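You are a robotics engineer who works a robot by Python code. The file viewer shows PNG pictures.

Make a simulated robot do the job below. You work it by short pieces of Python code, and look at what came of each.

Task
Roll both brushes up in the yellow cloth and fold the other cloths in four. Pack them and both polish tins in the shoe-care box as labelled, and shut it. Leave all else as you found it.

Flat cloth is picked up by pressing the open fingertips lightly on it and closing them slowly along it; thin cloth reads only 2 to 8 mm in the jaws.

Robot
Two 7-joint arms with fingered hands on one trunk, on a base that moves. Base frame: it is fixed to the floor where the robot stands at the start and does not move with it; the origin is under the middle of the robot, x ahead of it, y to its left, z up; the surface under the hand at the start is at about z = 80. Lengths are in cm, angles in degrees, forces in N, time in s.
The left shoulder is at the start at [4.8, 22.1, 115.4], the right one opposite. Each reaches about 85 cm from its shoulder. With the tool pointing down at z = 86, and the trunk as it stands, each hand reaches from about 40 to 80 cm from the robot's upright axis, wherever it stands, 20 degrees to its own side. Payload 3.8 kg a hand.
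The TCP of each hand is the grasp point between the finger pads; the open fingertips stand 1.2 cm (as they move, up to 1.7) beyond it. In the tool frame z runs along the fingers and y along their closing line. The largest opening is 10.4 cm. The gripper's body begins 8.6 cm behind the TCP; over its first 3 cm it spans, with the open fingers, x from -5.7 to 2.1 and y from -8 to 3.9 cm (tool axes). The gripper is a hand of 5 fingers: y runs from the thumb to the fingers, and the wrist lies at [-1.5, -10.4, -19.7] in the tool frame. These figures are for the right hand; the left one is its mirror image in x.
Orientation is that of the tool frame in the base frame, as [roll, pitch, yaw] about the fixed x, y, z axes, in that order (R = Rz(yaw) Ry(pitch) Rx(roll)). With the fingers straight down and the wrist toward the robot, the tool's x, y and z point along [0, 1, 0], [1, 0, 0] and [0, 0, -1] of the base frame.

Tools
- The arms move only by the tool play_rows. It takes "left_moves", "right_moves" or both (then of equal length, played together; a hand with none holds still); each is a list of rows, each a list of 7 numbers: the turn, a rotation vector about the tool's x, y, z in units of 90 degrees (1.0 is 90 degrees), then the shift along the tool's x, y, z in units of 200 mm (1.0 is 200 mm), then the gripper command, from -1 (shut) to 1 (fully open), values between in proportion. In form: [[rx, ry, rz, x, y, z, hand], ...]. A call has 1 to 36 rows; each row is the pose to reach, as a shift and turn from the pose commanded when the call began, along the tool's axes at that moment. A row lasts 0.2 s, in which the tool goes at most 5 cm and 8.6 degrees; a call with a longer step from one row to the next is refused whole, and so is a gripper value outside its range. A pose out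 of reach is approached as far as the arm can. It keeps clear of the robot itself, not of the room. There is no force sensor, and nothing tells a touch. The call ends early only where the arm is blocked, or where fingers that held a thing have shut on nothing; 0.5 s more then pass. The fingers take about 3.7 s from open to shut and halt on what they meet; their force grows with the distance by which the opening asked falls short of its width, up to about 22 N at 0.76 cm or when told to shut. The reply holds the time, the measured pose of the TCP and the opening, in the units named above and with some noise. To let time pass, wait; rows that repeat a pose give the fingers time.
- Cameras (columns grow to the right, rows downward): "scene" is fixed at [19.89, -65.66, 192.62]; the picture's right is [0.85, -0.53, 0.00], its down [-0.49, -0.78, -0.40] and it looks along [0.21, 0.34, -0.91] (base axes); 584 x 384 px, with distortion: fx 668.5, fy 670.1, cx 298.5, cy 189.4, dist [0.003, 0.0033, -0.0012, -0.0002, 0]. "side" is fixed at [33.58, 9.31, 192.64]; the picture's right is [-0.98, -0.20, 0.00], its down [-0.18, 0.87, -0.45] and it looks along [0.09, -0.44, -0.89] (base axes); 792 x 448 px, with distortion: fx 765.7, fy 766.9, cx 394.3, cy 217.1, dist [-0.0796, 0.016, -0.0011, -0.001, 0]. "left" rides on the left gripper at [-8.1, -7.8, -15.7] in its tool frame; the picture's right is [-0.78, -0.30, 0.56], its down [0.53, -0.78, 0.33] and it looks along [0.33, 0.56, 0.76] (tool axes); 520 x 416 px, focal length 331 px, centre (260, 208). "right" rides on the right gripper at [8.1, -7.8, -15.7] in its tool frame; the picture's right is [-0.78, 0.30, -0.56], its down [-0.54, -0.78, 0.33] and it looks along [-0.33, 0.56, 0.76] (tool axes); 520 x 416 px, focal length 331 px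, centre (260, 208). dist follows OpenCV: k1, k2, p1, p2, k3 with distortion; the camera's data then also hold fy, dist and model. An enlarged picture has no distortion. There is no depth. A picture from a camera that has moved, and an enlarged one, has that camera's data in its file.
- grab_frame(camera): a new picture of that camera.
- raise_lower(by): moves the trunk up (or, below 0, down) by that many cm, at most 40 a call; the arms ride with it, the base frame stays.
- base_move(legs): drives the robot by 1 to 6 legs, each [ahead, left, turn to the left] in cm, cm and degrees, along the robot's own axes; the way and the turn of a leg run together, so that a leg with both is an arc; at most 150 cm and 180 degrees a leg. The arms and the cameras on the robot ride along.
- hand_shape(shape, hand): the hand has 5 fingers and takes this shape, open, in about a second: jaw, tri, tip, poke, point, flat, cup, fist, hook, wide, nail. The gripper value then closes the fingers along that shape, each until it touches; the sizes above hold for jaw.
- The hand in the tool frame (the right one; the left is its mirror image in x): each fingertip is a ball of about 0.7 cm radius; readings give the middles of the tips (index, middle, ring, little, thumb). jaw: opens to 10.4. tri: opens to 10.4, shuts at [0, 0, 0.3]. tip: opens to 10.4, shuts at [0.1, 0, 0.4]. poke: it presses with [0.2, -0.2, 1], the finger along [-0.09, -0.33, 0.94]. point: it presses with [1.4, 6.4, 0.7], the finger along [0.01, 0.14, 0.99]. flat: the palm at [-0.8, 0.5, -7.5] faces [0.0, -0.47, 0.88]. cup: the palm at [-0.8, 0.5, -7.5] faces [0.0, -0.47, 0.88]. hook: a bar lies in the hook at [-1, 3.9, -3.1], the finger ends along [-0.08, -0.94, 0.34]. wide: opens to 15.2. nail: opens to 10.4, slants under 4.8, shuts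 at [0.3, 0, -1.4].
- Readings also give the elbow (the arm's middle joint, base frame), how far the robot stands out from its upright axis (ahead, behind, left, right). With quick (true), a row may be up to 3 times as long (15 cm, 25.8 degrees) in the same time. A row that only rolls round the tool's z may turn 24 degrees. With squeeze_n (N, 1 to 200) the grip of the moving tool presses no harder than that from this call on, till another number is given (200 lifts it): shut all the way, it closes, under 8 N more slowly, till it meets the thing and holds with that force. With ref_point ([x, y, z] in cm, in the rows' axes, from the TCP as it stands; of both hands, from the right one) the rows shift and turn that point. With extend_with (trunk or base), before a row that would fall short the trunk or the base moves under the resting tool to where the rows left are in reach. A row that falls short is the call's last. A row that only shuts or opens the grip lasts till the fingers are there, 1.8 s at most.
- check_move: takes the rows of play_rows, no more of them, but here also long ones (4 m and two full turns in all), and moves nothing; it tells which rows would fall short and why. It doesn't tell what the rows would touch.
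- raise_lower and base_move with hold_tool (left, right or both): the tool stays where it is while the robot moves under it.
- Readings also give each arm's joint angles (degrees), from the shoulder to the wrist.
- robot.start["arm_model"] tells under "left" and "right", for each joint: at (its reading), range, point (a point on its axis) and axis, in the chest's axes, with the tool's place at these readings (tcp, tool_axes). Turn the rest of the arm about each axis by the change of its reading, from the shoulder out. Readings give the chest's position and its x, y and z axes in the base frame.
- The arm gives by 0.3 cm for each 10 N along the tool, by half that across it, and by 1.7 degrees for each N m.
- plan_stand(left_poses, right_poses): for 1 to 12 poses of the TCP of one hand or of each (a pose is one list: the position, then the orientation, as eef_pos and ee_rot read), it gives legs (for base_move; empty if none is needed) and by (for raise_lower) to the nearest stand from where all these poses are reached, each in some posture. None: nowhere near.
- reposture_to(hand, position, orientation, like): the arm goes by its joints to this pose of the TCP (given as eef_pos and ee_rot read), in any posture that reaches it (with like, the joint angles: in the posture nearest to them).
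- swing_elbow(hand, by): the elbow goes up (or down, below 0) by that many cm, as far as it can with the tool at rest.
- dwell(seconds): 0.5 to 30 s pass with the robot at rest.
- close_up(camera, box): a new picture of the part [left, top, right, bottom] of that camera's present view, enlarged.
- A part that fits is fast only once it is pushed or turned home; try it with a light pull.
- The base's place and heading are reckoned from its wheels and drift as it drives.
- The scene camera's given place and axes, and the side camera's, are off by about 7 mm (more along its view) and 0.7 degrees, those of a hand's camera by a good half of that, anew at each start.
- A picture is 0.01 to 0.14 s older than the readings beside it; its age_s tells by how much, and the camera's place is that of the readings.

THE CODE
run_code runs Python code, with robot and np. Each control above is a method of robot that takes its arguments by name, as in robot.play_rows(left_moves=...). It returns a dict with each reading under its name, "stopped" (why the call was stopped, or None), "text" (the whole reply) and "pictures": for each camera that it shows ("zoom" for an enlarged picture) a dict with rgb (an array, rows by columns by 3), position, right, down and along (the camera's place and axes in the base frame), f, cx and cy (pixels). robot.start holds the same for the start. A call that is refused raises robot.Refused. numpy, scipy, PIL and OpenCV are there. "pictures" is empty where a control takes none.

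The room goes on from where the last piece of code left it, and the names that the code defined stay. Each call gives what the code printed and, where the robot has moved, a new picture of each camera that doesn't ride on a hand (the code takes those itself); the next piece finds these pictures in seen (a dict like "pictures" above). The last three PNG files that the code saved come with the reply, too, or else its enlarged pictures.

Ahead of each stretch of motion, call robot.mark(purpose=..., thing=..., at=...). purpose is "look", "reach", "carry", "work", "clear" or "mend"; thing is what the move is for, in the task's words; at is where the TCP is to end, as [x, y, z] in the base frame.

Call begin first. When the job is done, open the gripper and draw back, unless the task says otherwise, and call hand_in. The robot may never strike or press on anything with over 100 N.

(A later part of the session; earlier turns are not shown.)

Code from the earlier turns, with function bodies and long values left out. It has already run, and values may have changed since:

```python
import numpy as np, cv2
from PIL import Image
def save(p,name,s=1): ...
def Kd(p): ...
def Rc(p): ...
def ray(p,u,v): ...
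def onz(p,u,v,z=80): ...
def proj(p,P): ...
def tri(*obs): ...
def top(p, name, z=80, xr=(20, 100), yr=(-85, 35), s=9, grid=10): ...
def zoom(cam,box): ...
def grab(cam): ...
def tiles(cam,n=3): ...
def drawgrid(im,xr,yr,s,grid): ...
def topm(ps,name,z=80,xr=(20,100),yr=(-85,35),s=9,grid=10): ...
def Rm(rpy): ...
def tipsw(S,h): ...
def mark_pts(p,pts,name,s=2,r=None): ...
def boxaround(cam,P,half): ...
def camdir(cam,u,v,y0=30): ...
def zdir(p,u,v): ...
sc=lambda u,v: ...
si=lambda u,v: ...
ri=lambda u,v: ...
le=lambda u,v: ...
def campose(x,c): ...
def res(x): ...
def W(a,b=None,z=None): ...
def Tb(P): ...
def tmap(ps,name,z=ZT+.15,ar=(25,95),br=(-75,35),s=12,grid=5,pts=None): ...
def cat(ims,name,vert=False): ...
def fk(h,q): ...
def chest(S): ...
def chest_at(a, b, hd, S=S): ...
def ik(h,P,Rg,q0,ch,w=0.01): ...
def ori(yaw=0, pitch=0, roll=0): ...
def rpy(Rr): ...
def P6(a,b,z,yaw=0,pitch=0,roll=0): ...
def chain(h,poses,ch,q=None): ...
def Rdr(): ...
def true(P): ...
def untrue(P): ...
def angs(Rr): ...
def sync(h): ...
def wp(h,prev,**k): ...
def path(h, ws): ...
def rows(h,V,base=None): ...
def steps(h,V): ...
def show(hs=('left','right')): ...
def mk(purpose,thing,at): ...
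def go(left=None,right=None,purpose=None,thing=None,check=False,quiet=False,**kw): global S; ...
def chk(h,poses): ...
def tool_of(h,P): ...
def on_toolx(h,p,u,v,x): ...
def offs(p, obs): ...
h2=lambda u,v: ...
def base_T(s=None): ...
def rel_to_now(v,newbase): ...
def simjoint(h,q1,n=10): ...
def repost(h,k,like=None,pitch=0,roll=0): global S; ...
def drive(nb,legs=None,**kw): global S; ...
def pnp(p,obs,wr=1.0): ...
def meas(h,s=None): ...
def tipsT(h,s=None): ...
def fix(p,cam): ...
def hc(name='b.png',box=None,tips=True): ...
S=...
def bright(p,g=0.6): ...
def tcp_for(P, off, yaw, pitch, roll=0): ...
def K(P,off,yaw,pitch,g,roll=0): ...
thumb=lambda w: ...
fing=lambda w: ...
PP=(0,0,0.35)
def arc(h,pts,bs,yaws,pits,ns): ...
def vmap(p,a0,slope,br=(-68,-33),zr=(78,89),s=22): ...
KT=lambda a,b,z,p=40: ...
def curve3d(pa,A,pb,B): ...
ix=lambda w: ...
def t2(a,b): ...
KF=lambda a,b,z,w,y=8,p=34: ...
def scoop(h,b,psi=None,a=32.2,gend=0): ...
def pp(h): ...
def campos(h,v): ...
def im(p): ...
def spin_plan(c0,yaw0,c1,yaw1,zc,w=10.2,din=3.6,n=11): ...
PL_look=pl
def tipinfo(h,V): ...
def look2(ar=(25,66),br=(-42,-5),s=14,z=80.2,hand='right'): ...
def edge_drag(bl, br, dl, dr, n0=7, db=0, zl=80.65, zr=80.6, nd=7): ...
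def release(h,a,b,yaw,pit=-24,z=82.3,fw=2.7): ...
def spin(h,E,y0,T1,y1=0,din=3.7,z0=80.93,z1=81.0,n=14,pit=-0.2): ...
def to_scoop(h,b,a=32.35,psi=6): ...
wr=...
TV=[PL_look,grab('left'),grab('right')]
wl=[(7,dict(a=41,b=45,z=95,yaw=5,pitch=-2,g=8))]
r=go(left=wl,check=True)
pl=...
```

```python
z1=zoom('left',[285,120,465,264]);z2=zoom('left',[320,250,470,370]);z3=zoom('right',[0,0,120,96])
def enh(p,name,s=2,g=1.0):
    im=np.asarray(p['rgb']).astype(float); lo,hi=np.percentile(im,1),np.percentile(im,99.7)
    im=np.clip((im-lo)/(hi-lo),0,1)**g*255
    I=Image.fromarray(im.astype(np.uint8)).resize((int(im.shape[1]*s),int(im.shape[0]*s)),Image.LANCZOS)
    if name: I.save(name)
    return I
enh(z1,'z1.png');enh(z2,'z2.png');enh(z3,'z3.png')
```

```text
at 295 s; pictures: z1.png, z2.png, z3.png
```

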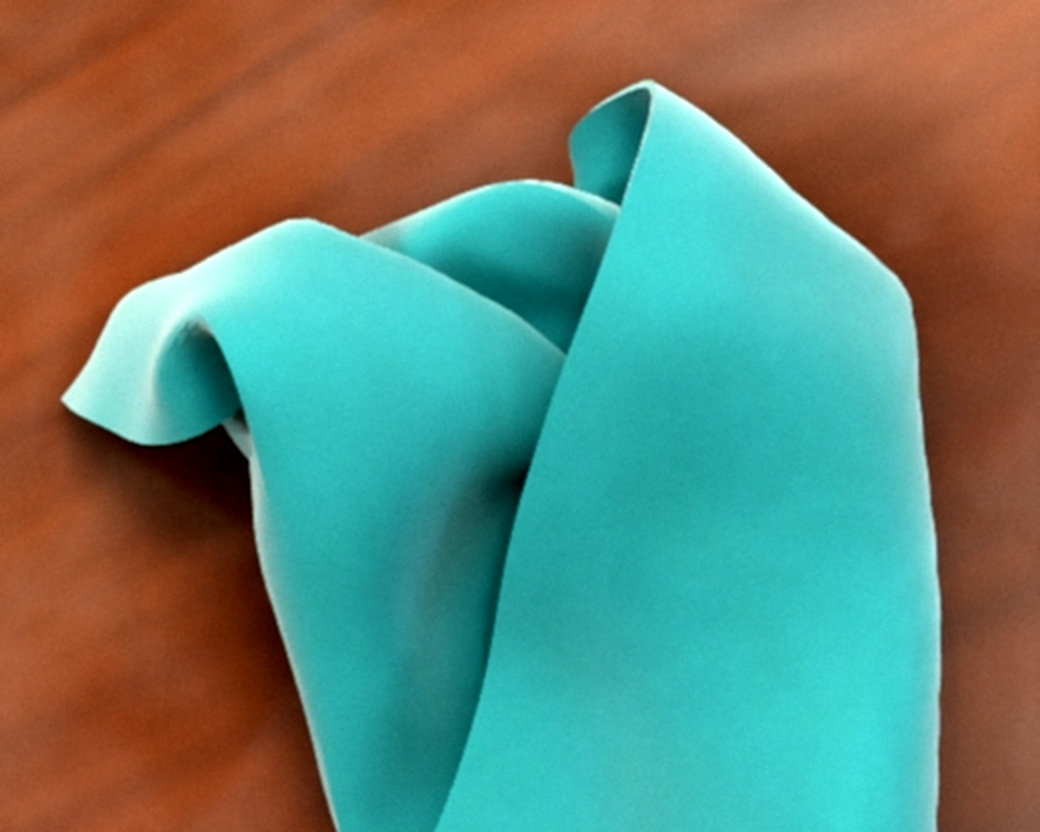

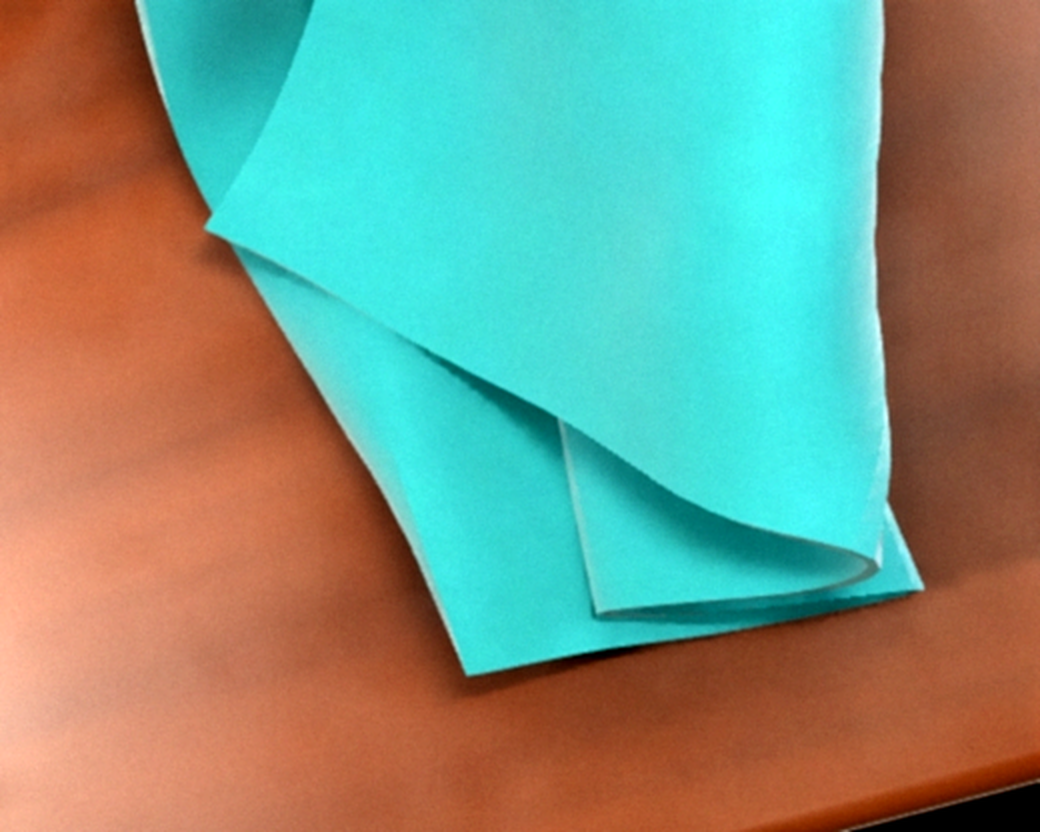

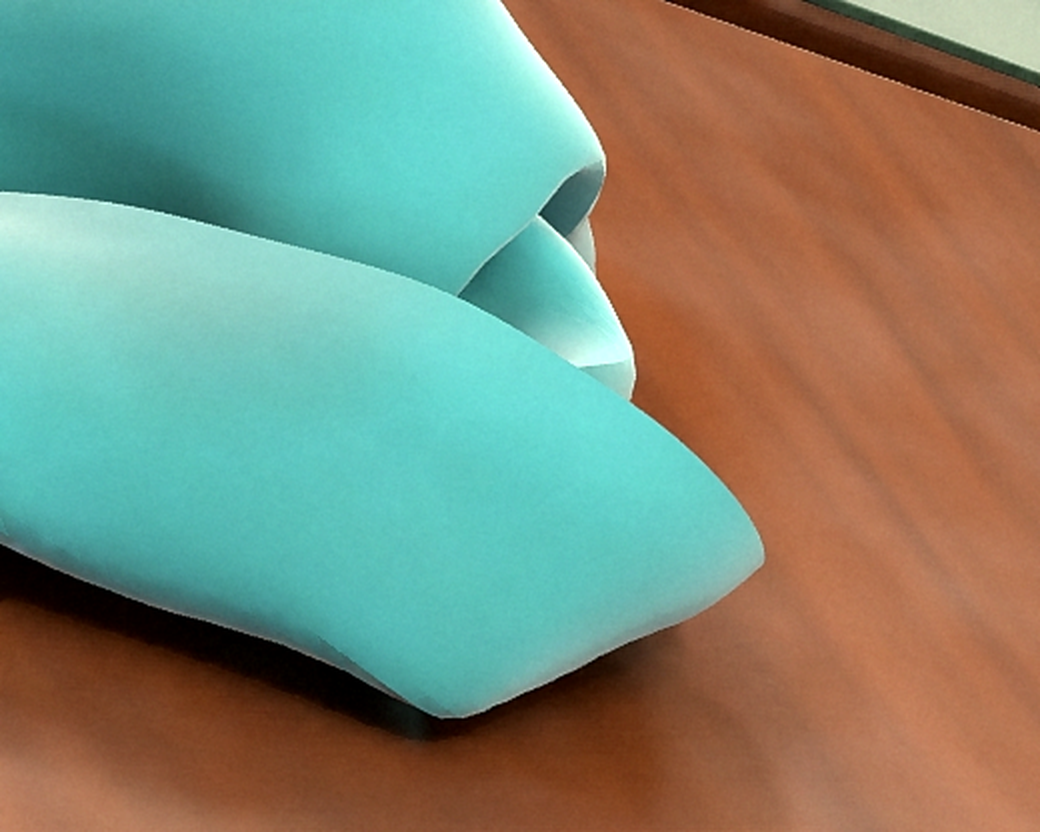

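```python
pA=dict(PL_look); pA['position']=np.array(pA['position'])+W(np.array([-0.15,0.4,0]))
def crop(p,box,s):
    im=np.asarray(p['rgb']).astype(float); lo,hi=np.percentile(im,1),np.percentile(im,99.7)
    im=np.clip((im-lo)/(hi-lo),0,1)*255
    return Image.fromarray(im.astype(np.uint8)).crop(box).resize((int((box[2]-box[0])*s),int((box[3]-box[1])*s)),Image.BICUBIC)
crop(pA,(360,250,520,416),6).save('c1.png')
crop(TV[1],(220,260,400,416),6).save('c2.png')
print(tri((pA,*h2(757,765)),(pl,*h2(701,566))))
print(tri((pA,*h2(740,546)),(pl,*h2(591,378))))
```

```text
(array([46.81, 38.61, 81.58]), [0.06, 0.06])
(array([58.11, 38.82, 81.89]), [0.02, 0.02])
at 295 s; pictures: c1.png, c2.png
```

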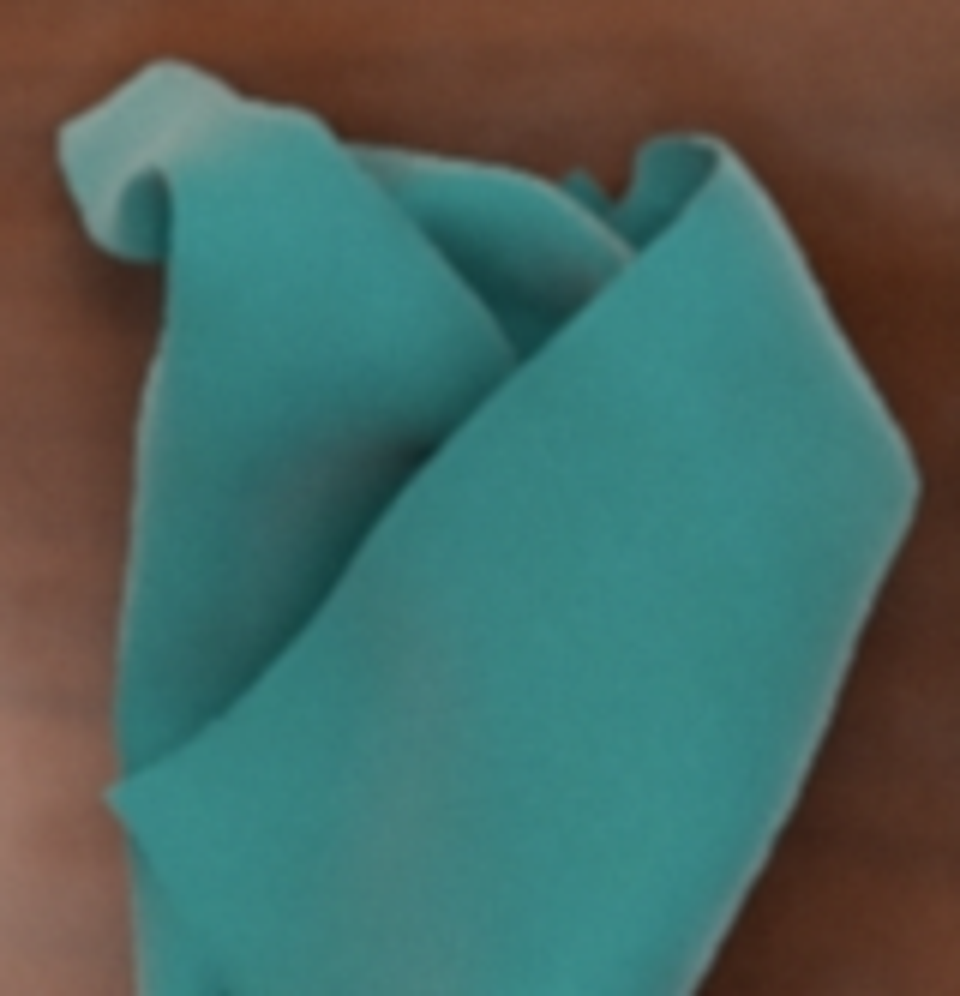

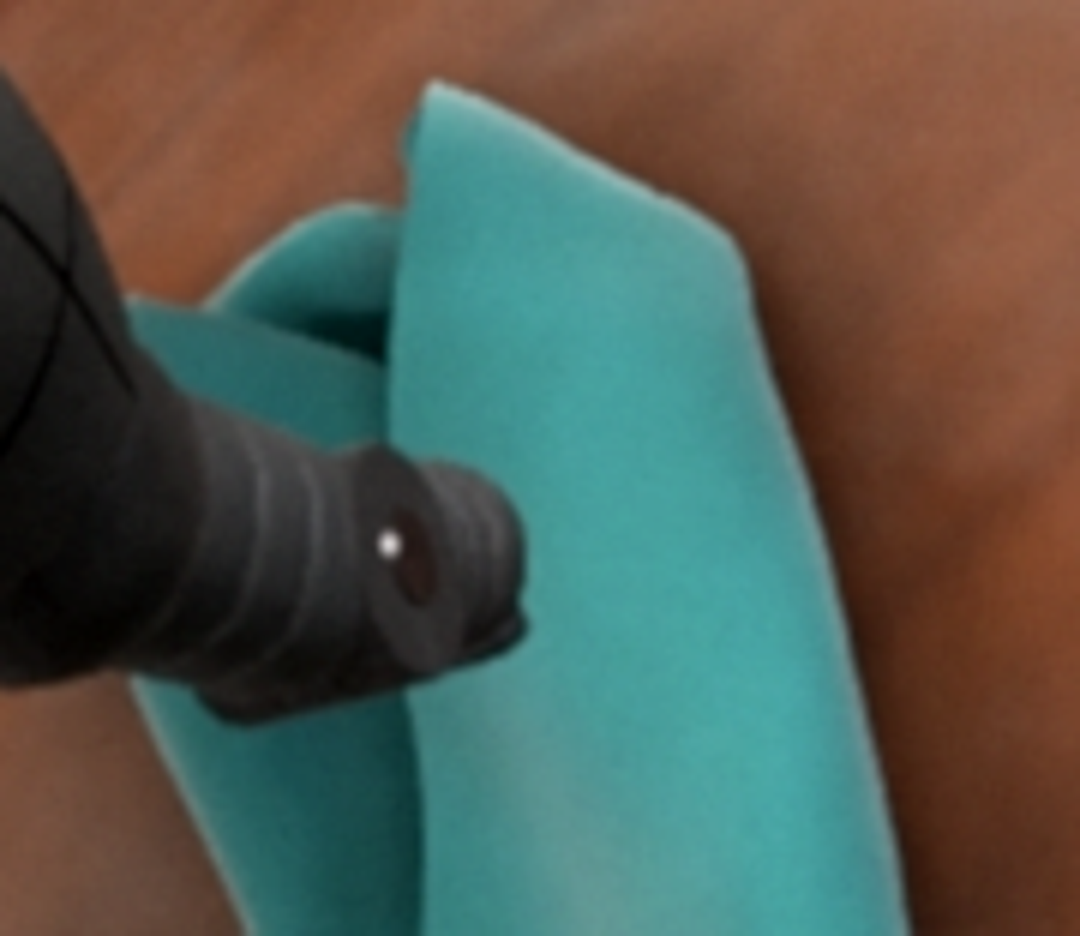

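```python
print(Tb(np.array([58.11, 38.82, 81.89])),Tb(np.array([46.81, 38.61, 81.58])))
wl=[(7,dict(a=52.8,b=45.0,z=86,yaw=0,pitch=2,g=6))]
r=go(left=wl,check=True)
if 'every row' in r['text']:
    go(left=wl,purpose='reach',thing='teal cloth')
    pl2=grab('left');save(pl2,'left.png',2); print(S['left elbow'] if 'left elbow' in S else [k for k in S if 'elbow' in k])
    z1=zoom('left',[200,190,400,350]);enh(z1,'z1.png')
```

```text
[52.78634917 45.79700691 81.89      ] [41.60177302 44.17239728 81.58      ]
7 {'left': (np.float64(2.64), np.float64(1.14))} every row is in reach
left fingertips at the last pose, as now bent (base frame): [[62.9, 35.6, 85.6], [63.0, 37.4, 85.6], [63.4, 38.9, 86.0], [63.6, 40.4, 87.5], [53.6, 37.3, 85.4]]
left meas [52.85 45.2  85.91 -0.    1.7  -0.  ] w 6.09 cmd [52.8 45.  86.   0.   2.   0.   6. ] q [ 91  63 -98  90  62 -44  41]
['left_elbow', 'right_elbow']
at 297 s; pictures: scene, side, left.png, z1.png
```

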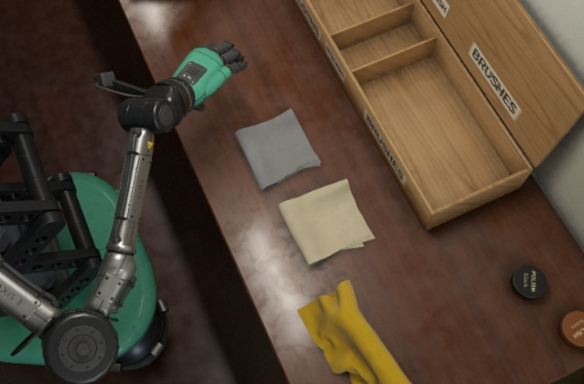

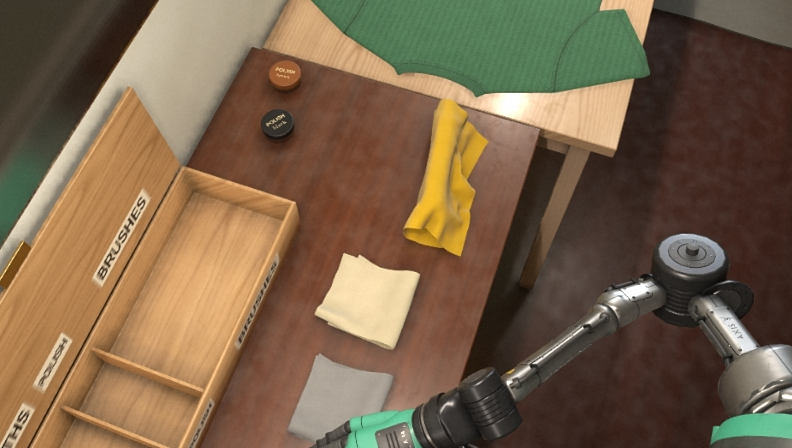

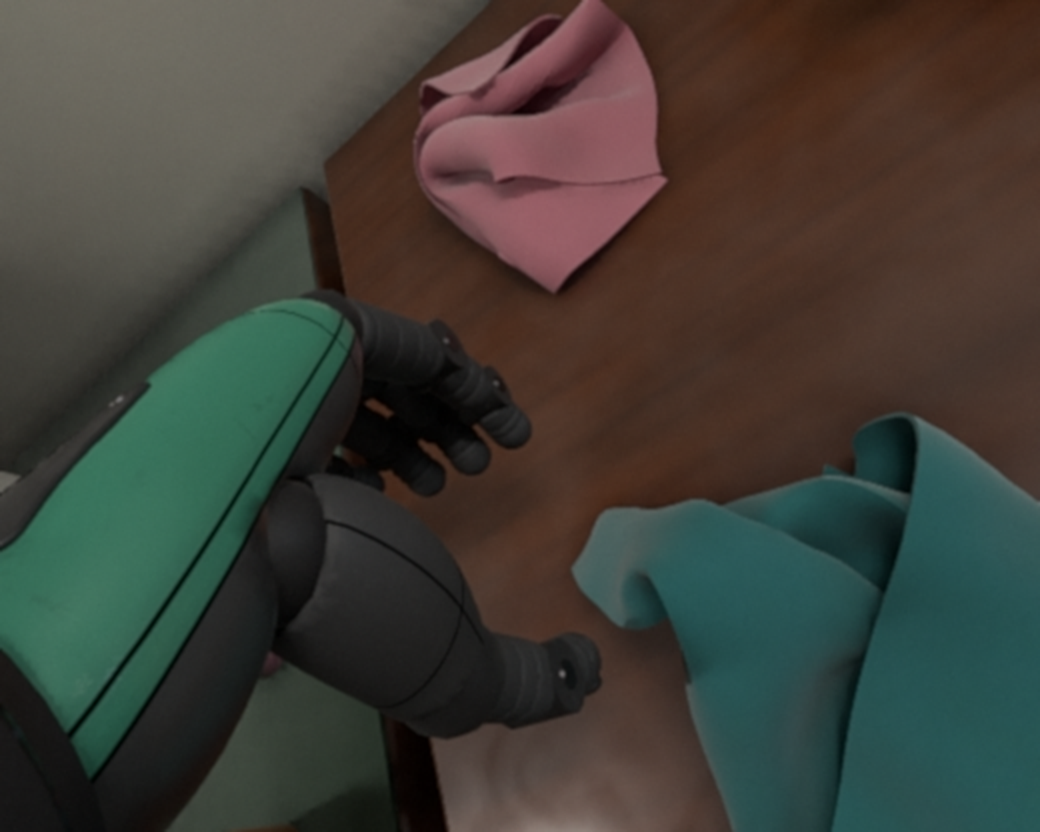

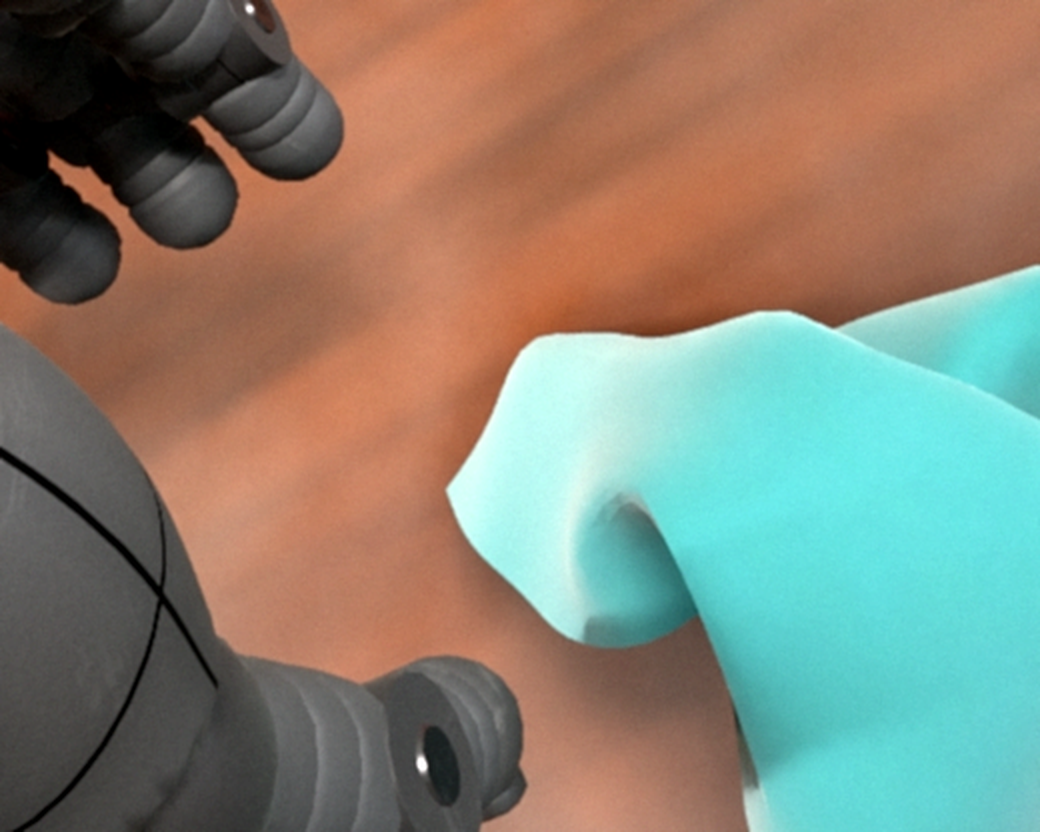

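```python
zp=lambda u,v,box,W_=1040:(box[0]+(u+.5)*(box[2]-box[0])/W_-.5,box[1]+(v+.5)*(box[2]-box[0])/W_-.5)
A=[zp(*q,[200,190,400,350]) for q in [(780,312),(650,337),(530,340),(490,420),(447,490),(480,555),(585,643),(640,645),(695,615)]]
B=[zp(*q,[285,120,465,264]) for q in [(360,236),(300,218),(185,270),(125,292),(95,355),(62,400),(100,425),(150,443),(200,436),(240,415)]]
print(z1['rgb'].shape)
_=curve3d(pl2,A,pl,B)
print(tipsT('left').round(1))
```

```text
(416, 520, 3)
(349.5961538461538, 249.59615384615384) [51.9 40.4 84.5] [0.0, 0.0] [334. 158.]
(324.5961538461538, 254.40384615384616) [65.9 50.3 54.5] [0.01, 0.01] [320. 195.]
(301.5192307692308, 254.98076923076923) [56.1 45.3 78.3] [0.0, 0.0] [304. 175.]
(293.8269230769231, 270.36538461538464) [55.3 46.4 78.3] [0.0, 0.0] [298. 185.]
(285.5576923076923, 283.8269230769231) [53.4 46.2 80.9] [0.11, 0.11] [295. 189.]
(291.9038461538462, 296.3269230769231) [50.7 44.1 85.6] [0.0, 0.0] [299. 184.]
(312.0961538461538, 313.25) [50.  44.  83.9] [0.01, 0.01] [310. 196.]
(322.6730769230769, 313.63461538461536) [47.6 40.7 91.4] [0.01, 0.01] [317. 166.]
(333.25, 307.86538461538464) [49.9 42.9 83.4] [0.0, 0.0] [322. 193.]
[[56.6 44.5 85.6]
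 [56.7 46.3 85.6]
 [56.6 48.  86. ]
 [56.8 49.5 87.2]
 [49.2 45.2 85.5]]
at 297 s; pictures: none, as the robot has not moved
```

```python
wl=[(4,dict(a=52.5,b=44.5,z=81.85,pitch=1,g=6.2)),(11,dict(g=0)),(1,dict(g=0))]
go(left=wl,purpose='reach',thing='teal cloth',squeeze_n=15)
pl=grab('left');save(pl,'left.png',2)
z1=zoom('left',[200,190,400,350]);enh(z1,'z1.png');print(tipsT('left').round(1))
```

```text
left meas [52.45 44.7  81.82  0.    1.1  -0.1 ] w 1.05 cmd [52.5  44.5  81.85  0.    1.    0.    0.  ] q [  89   61 -101   88   58  -40   45]
[[53.6 44.1 81.5]
 [53.5 45.8 81.7]
 [53.4 47.4 81.9]
 [53.4 49.  83. ]
 [52.2 44.6 81.9]]
at 303 s; pictures: scene, side, left.png, z1.png
```

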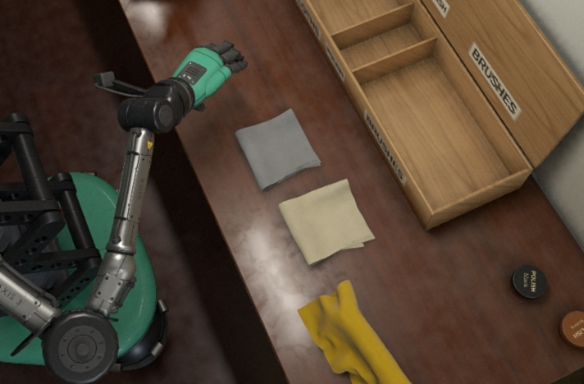

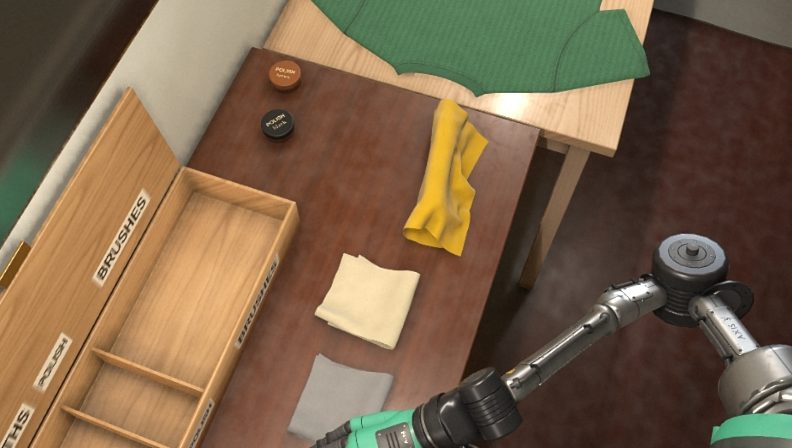

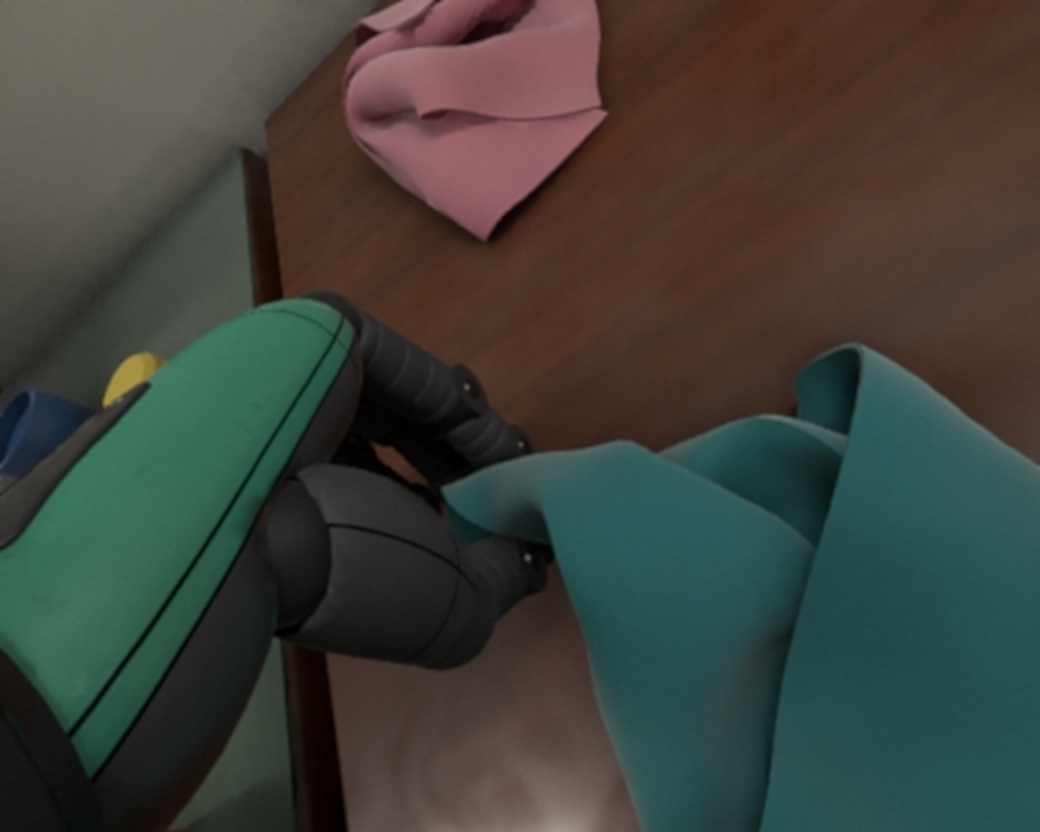

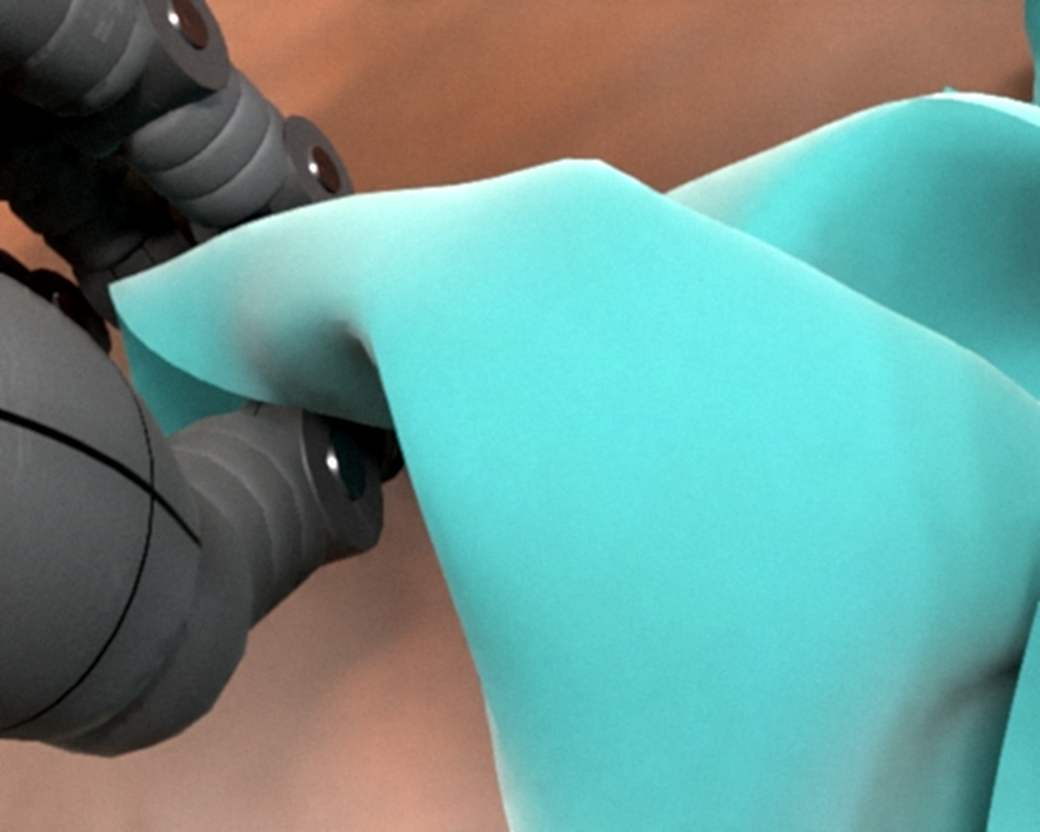

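```python
wl=[(5,dict(a=52,b=42,z=92,pitch=12)),(9,dict(a=51,b=19,z=113,yaw=-20,pitch=50))]
wr=[(14,dict(a=42,b=-6,z=98,yaw=42,pitch=60,g=6))]
r=go(left=wl,right=wr,check=True)
if 'every row' in r['text']:
    go(left=wl,right=wr,purpose='work',thing='teal cloth')
    hc('hc.png'); p1=grab('scene');save(p1,'scene.png',2)
```

```text
14 {'left': (np.float64(4.18), np.float64(5.83)), 'right': (np.float64(0.92), np.float64(3.61))} every row is in reach
left fingertips at the last pose, as now bent (base frame): [[53.9, 10.2, 113.5], [54.6, 11.8, 113.5], [55.0, 13.4, 113.5], [55.0, 15.2, 114.4], [53.2, 11.2, 112.7]]
right fingertips at the last pose, as now bent (base frame): [[42.2, -10.4, 101.5], [43.1, -11.8, 101.4], [44.0, -13.3, 101.8], [43.7, -15.3, 102.5], [38.6, -13.7, 93.3]]
left meas [ 50.98  19.23 113.   -19.88  49.8   -0.15] w 0.81 cmd [ 51.  19. 113. -20.  50.   0.   0.] q [ 95  56 -83 122  10 -47  81]
right meas [42.03 -5.86 98.   42.37 59.9  -0.2 ] w 5.94 cmd [42. -6. 98. 42. 60.  0.  6.] q [ -4  70 -10 121  29  18  33]
at 307 s; pictures: scene, side, hc.png, scene.png
```

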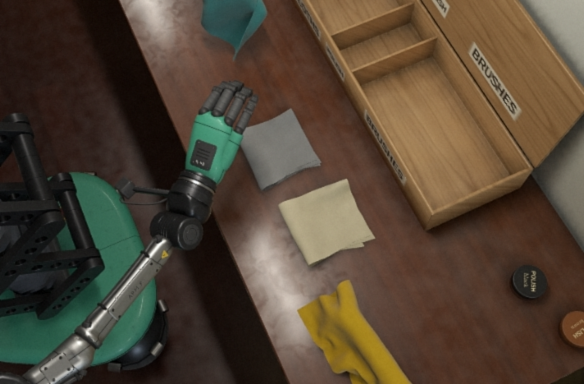

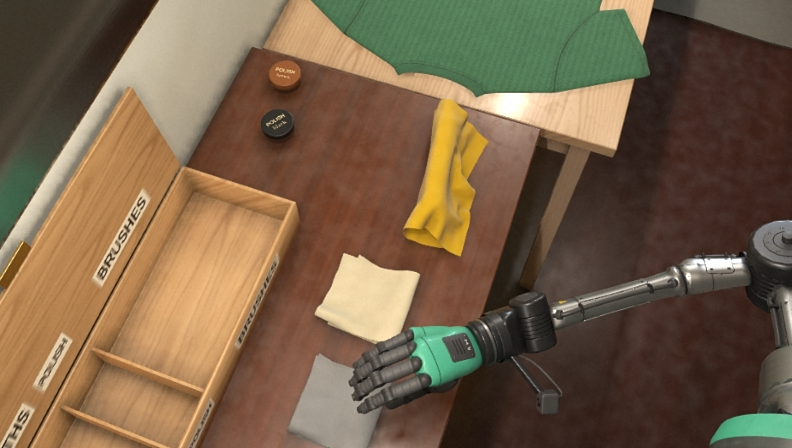

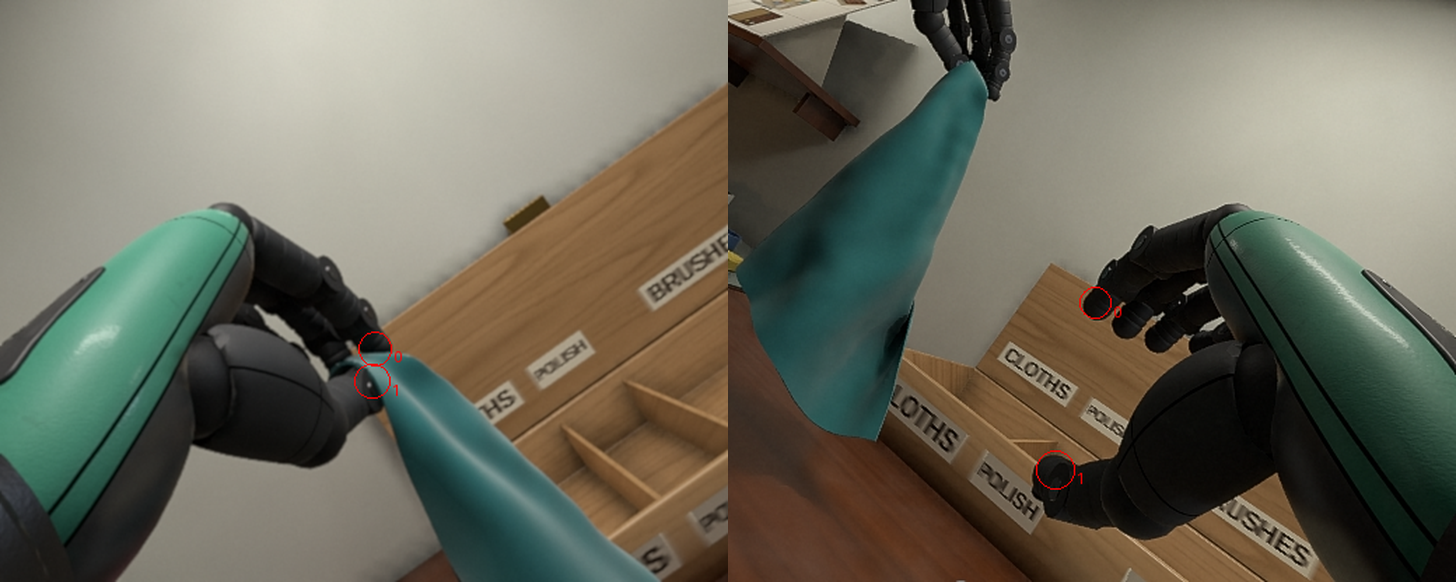

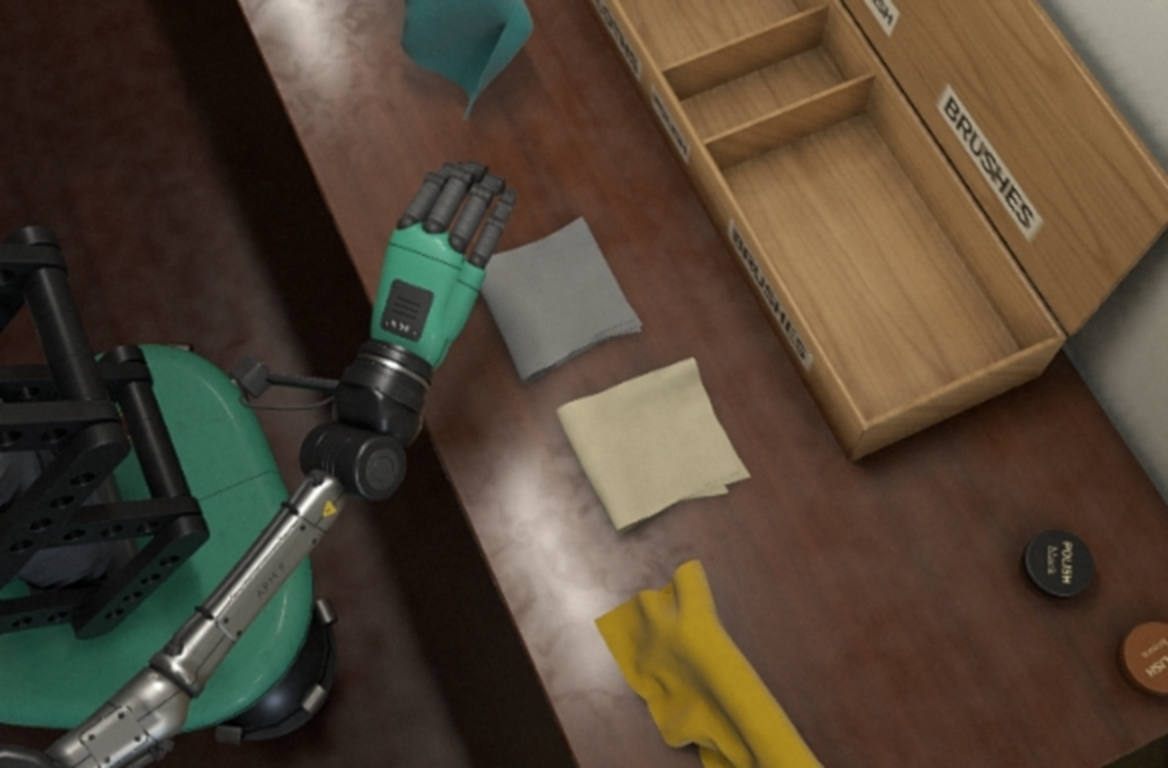

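```python
pr=grab('right');pl=grab('left')
z1=zoom('right',[0,20,300,330]);enh(z1,'z1.png',2.2,0.8)
z2=zoom('scene',[180,0,300,80]);enh(z2,'z2.png',1.5,0.8)
print(z1['rgb'].shape,z2['rgb'].shape)
def triT(*o):
    P,e=tri(*o); return Tb(P).round(1),e
print(triT((pr,(877-728)/1.4,440/1.4),(p1,*h2(467,120))))
z3=zoom('left',[200,200,400,360]);enh(z3,'z3.png',1.5,0.8)
```

```text
(416, 520, 3) (385, 584, 3)
(array([48.2,  6.8, 88.2]), [1.65, 1.65])
at 310 s; pictures: z1.png, z2.png, z3.png
```

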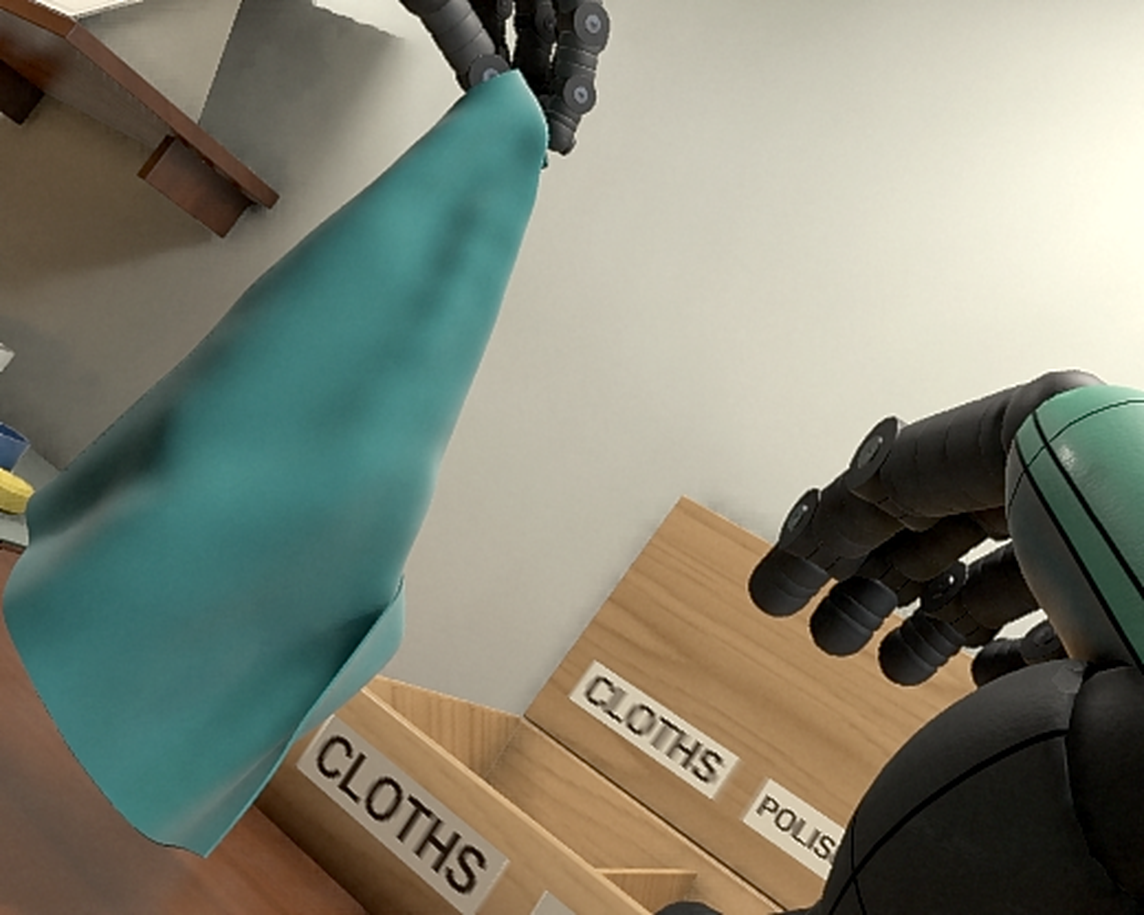

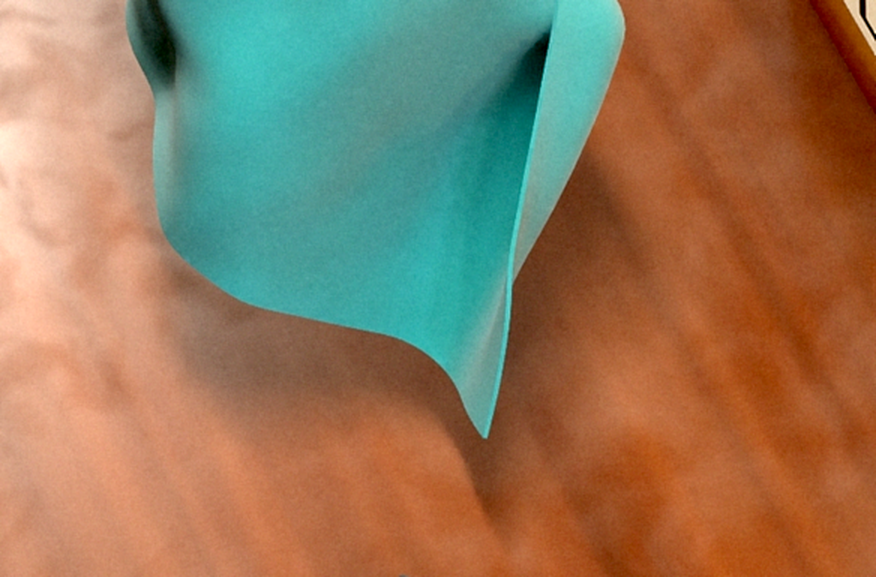

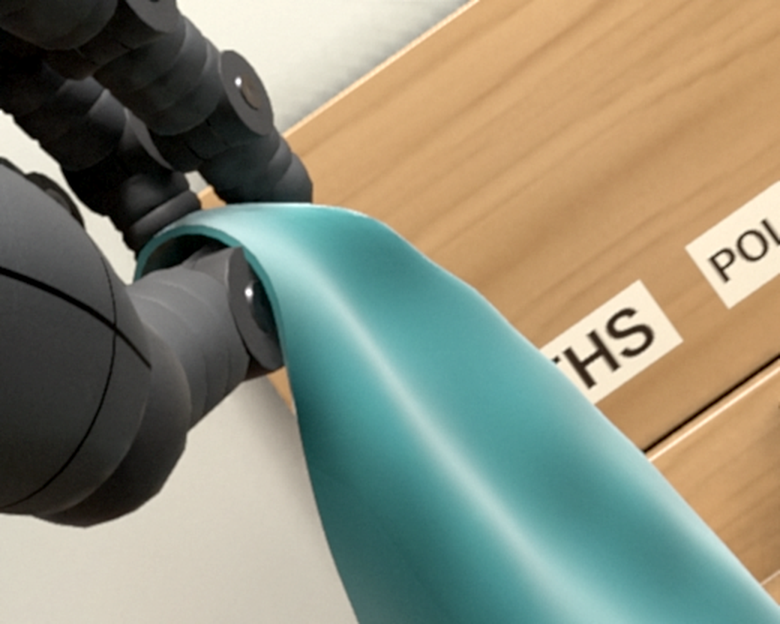

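```python
z1=zoom('right',[0,170,200,330]);enh(z1,'z1.png',2,0.8)
z2=zoom('scene',[180,0,300,80]);enh(z2,'z2.png',1.5,0.8)
def tealmask(p):
    im=np.asarray(p['rgb']).astype(float); return (im[...,1]>im[...,0]*1.25)&(im[...,2]>im[...,0]*1.2)&(im[...,2]>0.88*im[...,1])&(im[...,1]>25)
for k in range(3):
    q=grab('scene'); m=tealmask(q); m[100:]=0; v,u=np.nonzero(m); i=np.argmax(v); print(u[i],v[i],m.sum())
```

```text
246 57 2413
246 56 2408
246 57 2409
at 310 s; pictures: z1.png, z2.png
```

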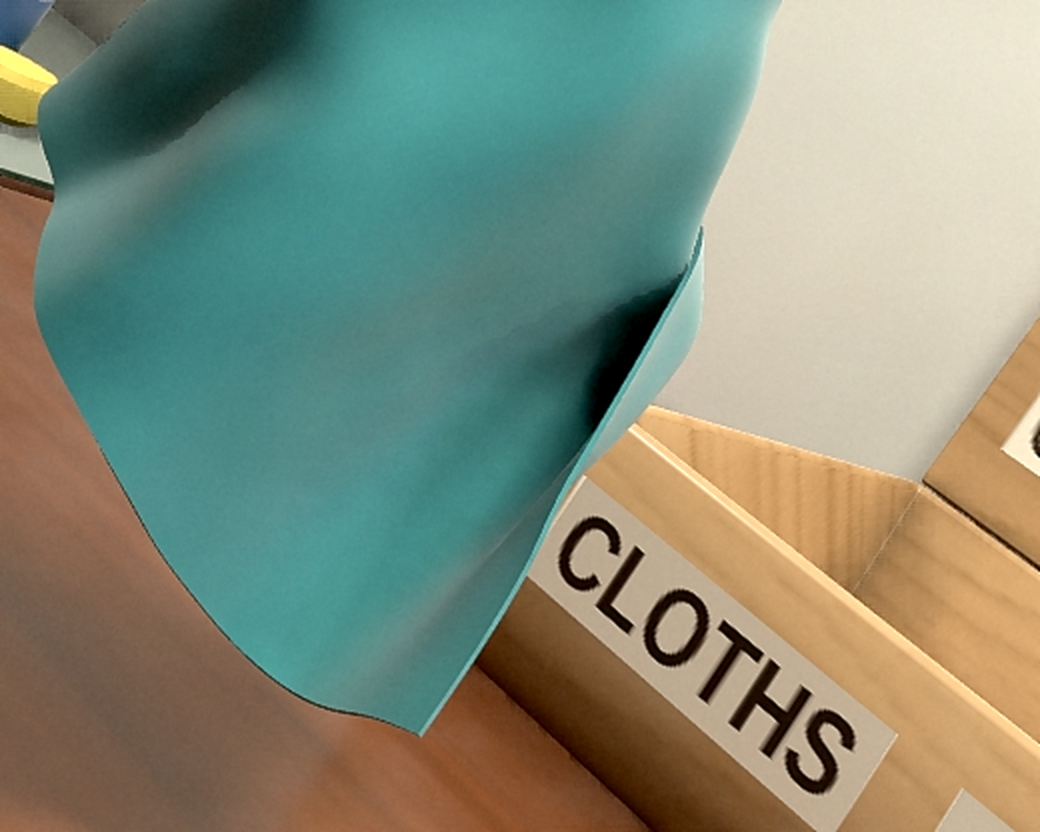

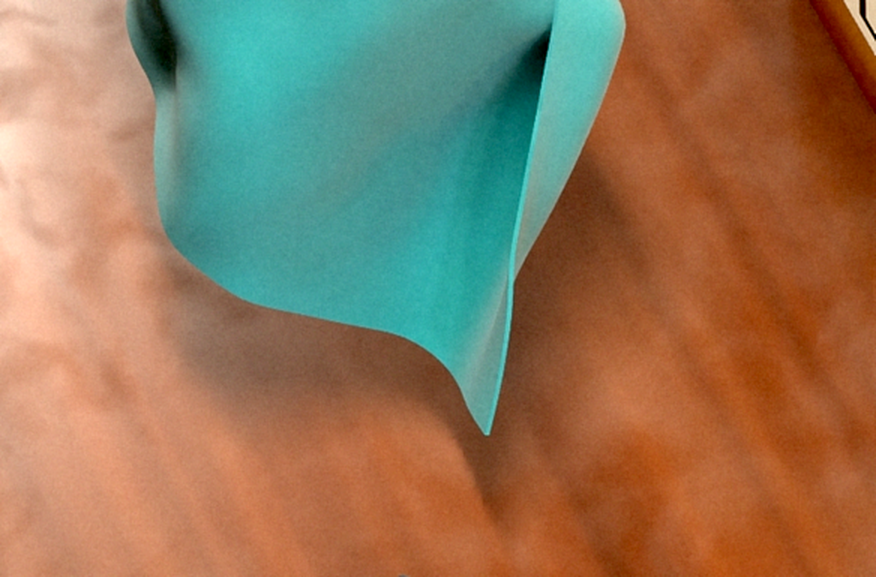

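```python
d=lambda pts,s:[((u+.5)/s-.5,(v+.5)/s-.5) for u,v in pts]
print(triT((z1,*d([(423,735)],2)[0]),(z2,*d([(488,434)],1.5)[0])))
E1=curve3d(z1,d([(460,678),(500,615),(540,545),(580,465),(640,358),(690,268)],2),z2,d([(488,434),(500,380),(511,310),(513,270),(520,200),(535,120),(545,50),(555,0)],1.5))
E2=curve3d(z1,d([(370,718),(300,698),(230,645),(150,535),(100,450),(36,305)],2),z2,d([(488,434),(462,398),(445,362),(400,333),(320,316),(250,302),(200,270),(165,232),(154,150)],1.5))
```

```text
(array([50.8,  9.5, 85.1]), [0.1, 0.1])
(229.75, 338.75) [51.   9.5 86.2] [0.01, 0.01] [329. 273.]
(249.75, 307.25) [51.5 10.  87.3] [0.0, 0.0] [335. 242.]
(269.75, 272.25) [52.1 10.6 88.5] [0.0, 0.0] [341. 205.]
(289.75, 232.25) [52.7 11.3 90. ] [0.01, 0.01] [343. 164.]
(319.75, 178.75) [53.8 12.5 92.1] [0.01, 0.01] [353.  98.]
(344.75, 133.75) [54.8 13.5 94. ] [0.01, 0.01] [363.  35.]
(184.75, 358.75) [50.7 10.6 84.7] [0.01, 0.01] [316. 277.]
(149.75, 348.75) [50.8 12.2 84. ] [0.01, 0.01] [303. 255.]
(114.75, 322.25) [50.4 13.9 84. ] [0.01, 0.01] [276. 228.]
(74.75, 267.25) [48.  14.6 85.7] [0.01, 0.01] [211. 210.]
(49.75, 224.75) [46.3 14.9 87.1] [0.0, 0.0] [165. 200.]
(17.75, 152.25) [45.  16.4 88.7] [0.01, 0.01] [113. 158.]
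at 310 s; pictures: none, as the robot has not moved
```

```python
def nrm(v): v=np.array(v,float); return v/np.linalg.norm(v)
def axes2ang(y,z):
    y=nrm(y); z=nrm(np.array(z)-np.dot(z,y)*y); x=np.cross(y,z)
    return np.array(angs(np.stack([W(x),W(y),W(z)],1)))
A=axes2ang((0.96,-0.11,-0.22),(0,0.9,-0.44)); print(A, [Tb(c).round(2) for c in ori(*A).T])
```

```text
[ -6.53663365 -12.82628505  63.1949914 ] [array([0.25, 0.43, 0.87]), array([ 0.97, -0.11, -0.22]), array([ 0.  ,  0.9 , -0.44])]
at 310 s; pictures: none, as the robot has not moved
```

```python
A=(-3,-6,60)
zt=Tb(ori(*A)[:,2]); P=np.array([51.4,11.8,89.2])
wr=[(12,K(P-4.5*zt,PP,A[0],A[1],4.0,A[2]))]
wl=[(8,dict(z=116))]
r=go(left=wl,right=wr,check=True)
chain('right',[tuple(v[:6].round(0)) for v in path('right',wr)[2::3]],chest(S))
if 'every row' in r['text']:
    go(left=wl,right=wr,purpose='reach',thing='teal cloth')
```

```text
12 {'left': (np.float64(0.46), np.float64(0.0)), 'right': (np.float64(1.84), np.float64(9.18))} every row is in reach
left fingertips at the last pose, as now bent (base frame): [[53.9, 10.1, 116.5], [54.4, 11.8, 116.4], [54.9, 13.5, 116.3], [54.9, 15.2, 117.2], [53.1, 11.1, 115.7]]
right fingertips at the last pose, as now bent (base frame): [[55.1, -0.1, 91.2], [54.8, -1.0, 89.7], [54.6, -2.1, 88.4], [54.3, -3.9, 87.7], [47.7, 0.8, 91.5]]
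r (np.float64(44.0), np.float64(-3.0), np.float64(97.0), np.float64(33.0), np.float64(47.0), np.float64(12.0)) [ 34.  73. -44. 121.  33.   1.  43.] 0.11 [  3. -39. 107.]
r (np.float64(47.0), np.float64(1.0), np.float64(95.0), np.float64(20.0), np.float64(27.0), np.float64(30.0)) [ 50.  60. -52. 112.  73. -23.  23.] 0.07 [  9. -35. 104.]
r (np.float64(50.0), np.float64(5.0), np.float64(93.0), np.float64(6.0), np.float64(7.0), np.float64(48.0)) [ 54.  48. -53. 100.  74. -34.  43.] 0.01 [ 13. -31. 102.]
r (np.float64(51.0), np.float64(8.0), np.float64(92.0), np.float64(-3.0), np.float64(-6.0), np.float64(60.0)) [ 51.  42. -52.  96.  69. -34.  63.] 0.02 [ 14. -29. 100.]
Traceback (most recent call last):
  File "code121", line 8, in <module>
    go(left=wl,right=wr,purpose='reach',thing='teal cloth')
    ~~^^^^^^^^^^^^^^^^^^^^^^^^^^^^^^^^^^^^^^^^^^^^^^^^^^^^^
  File "code10", line 69, in go
    r=robot.play_rows(**args,**kw); S=r
Refused: row 6 steps farther than a row can; nothing moved
at 310 s; pictures: scene, side
```

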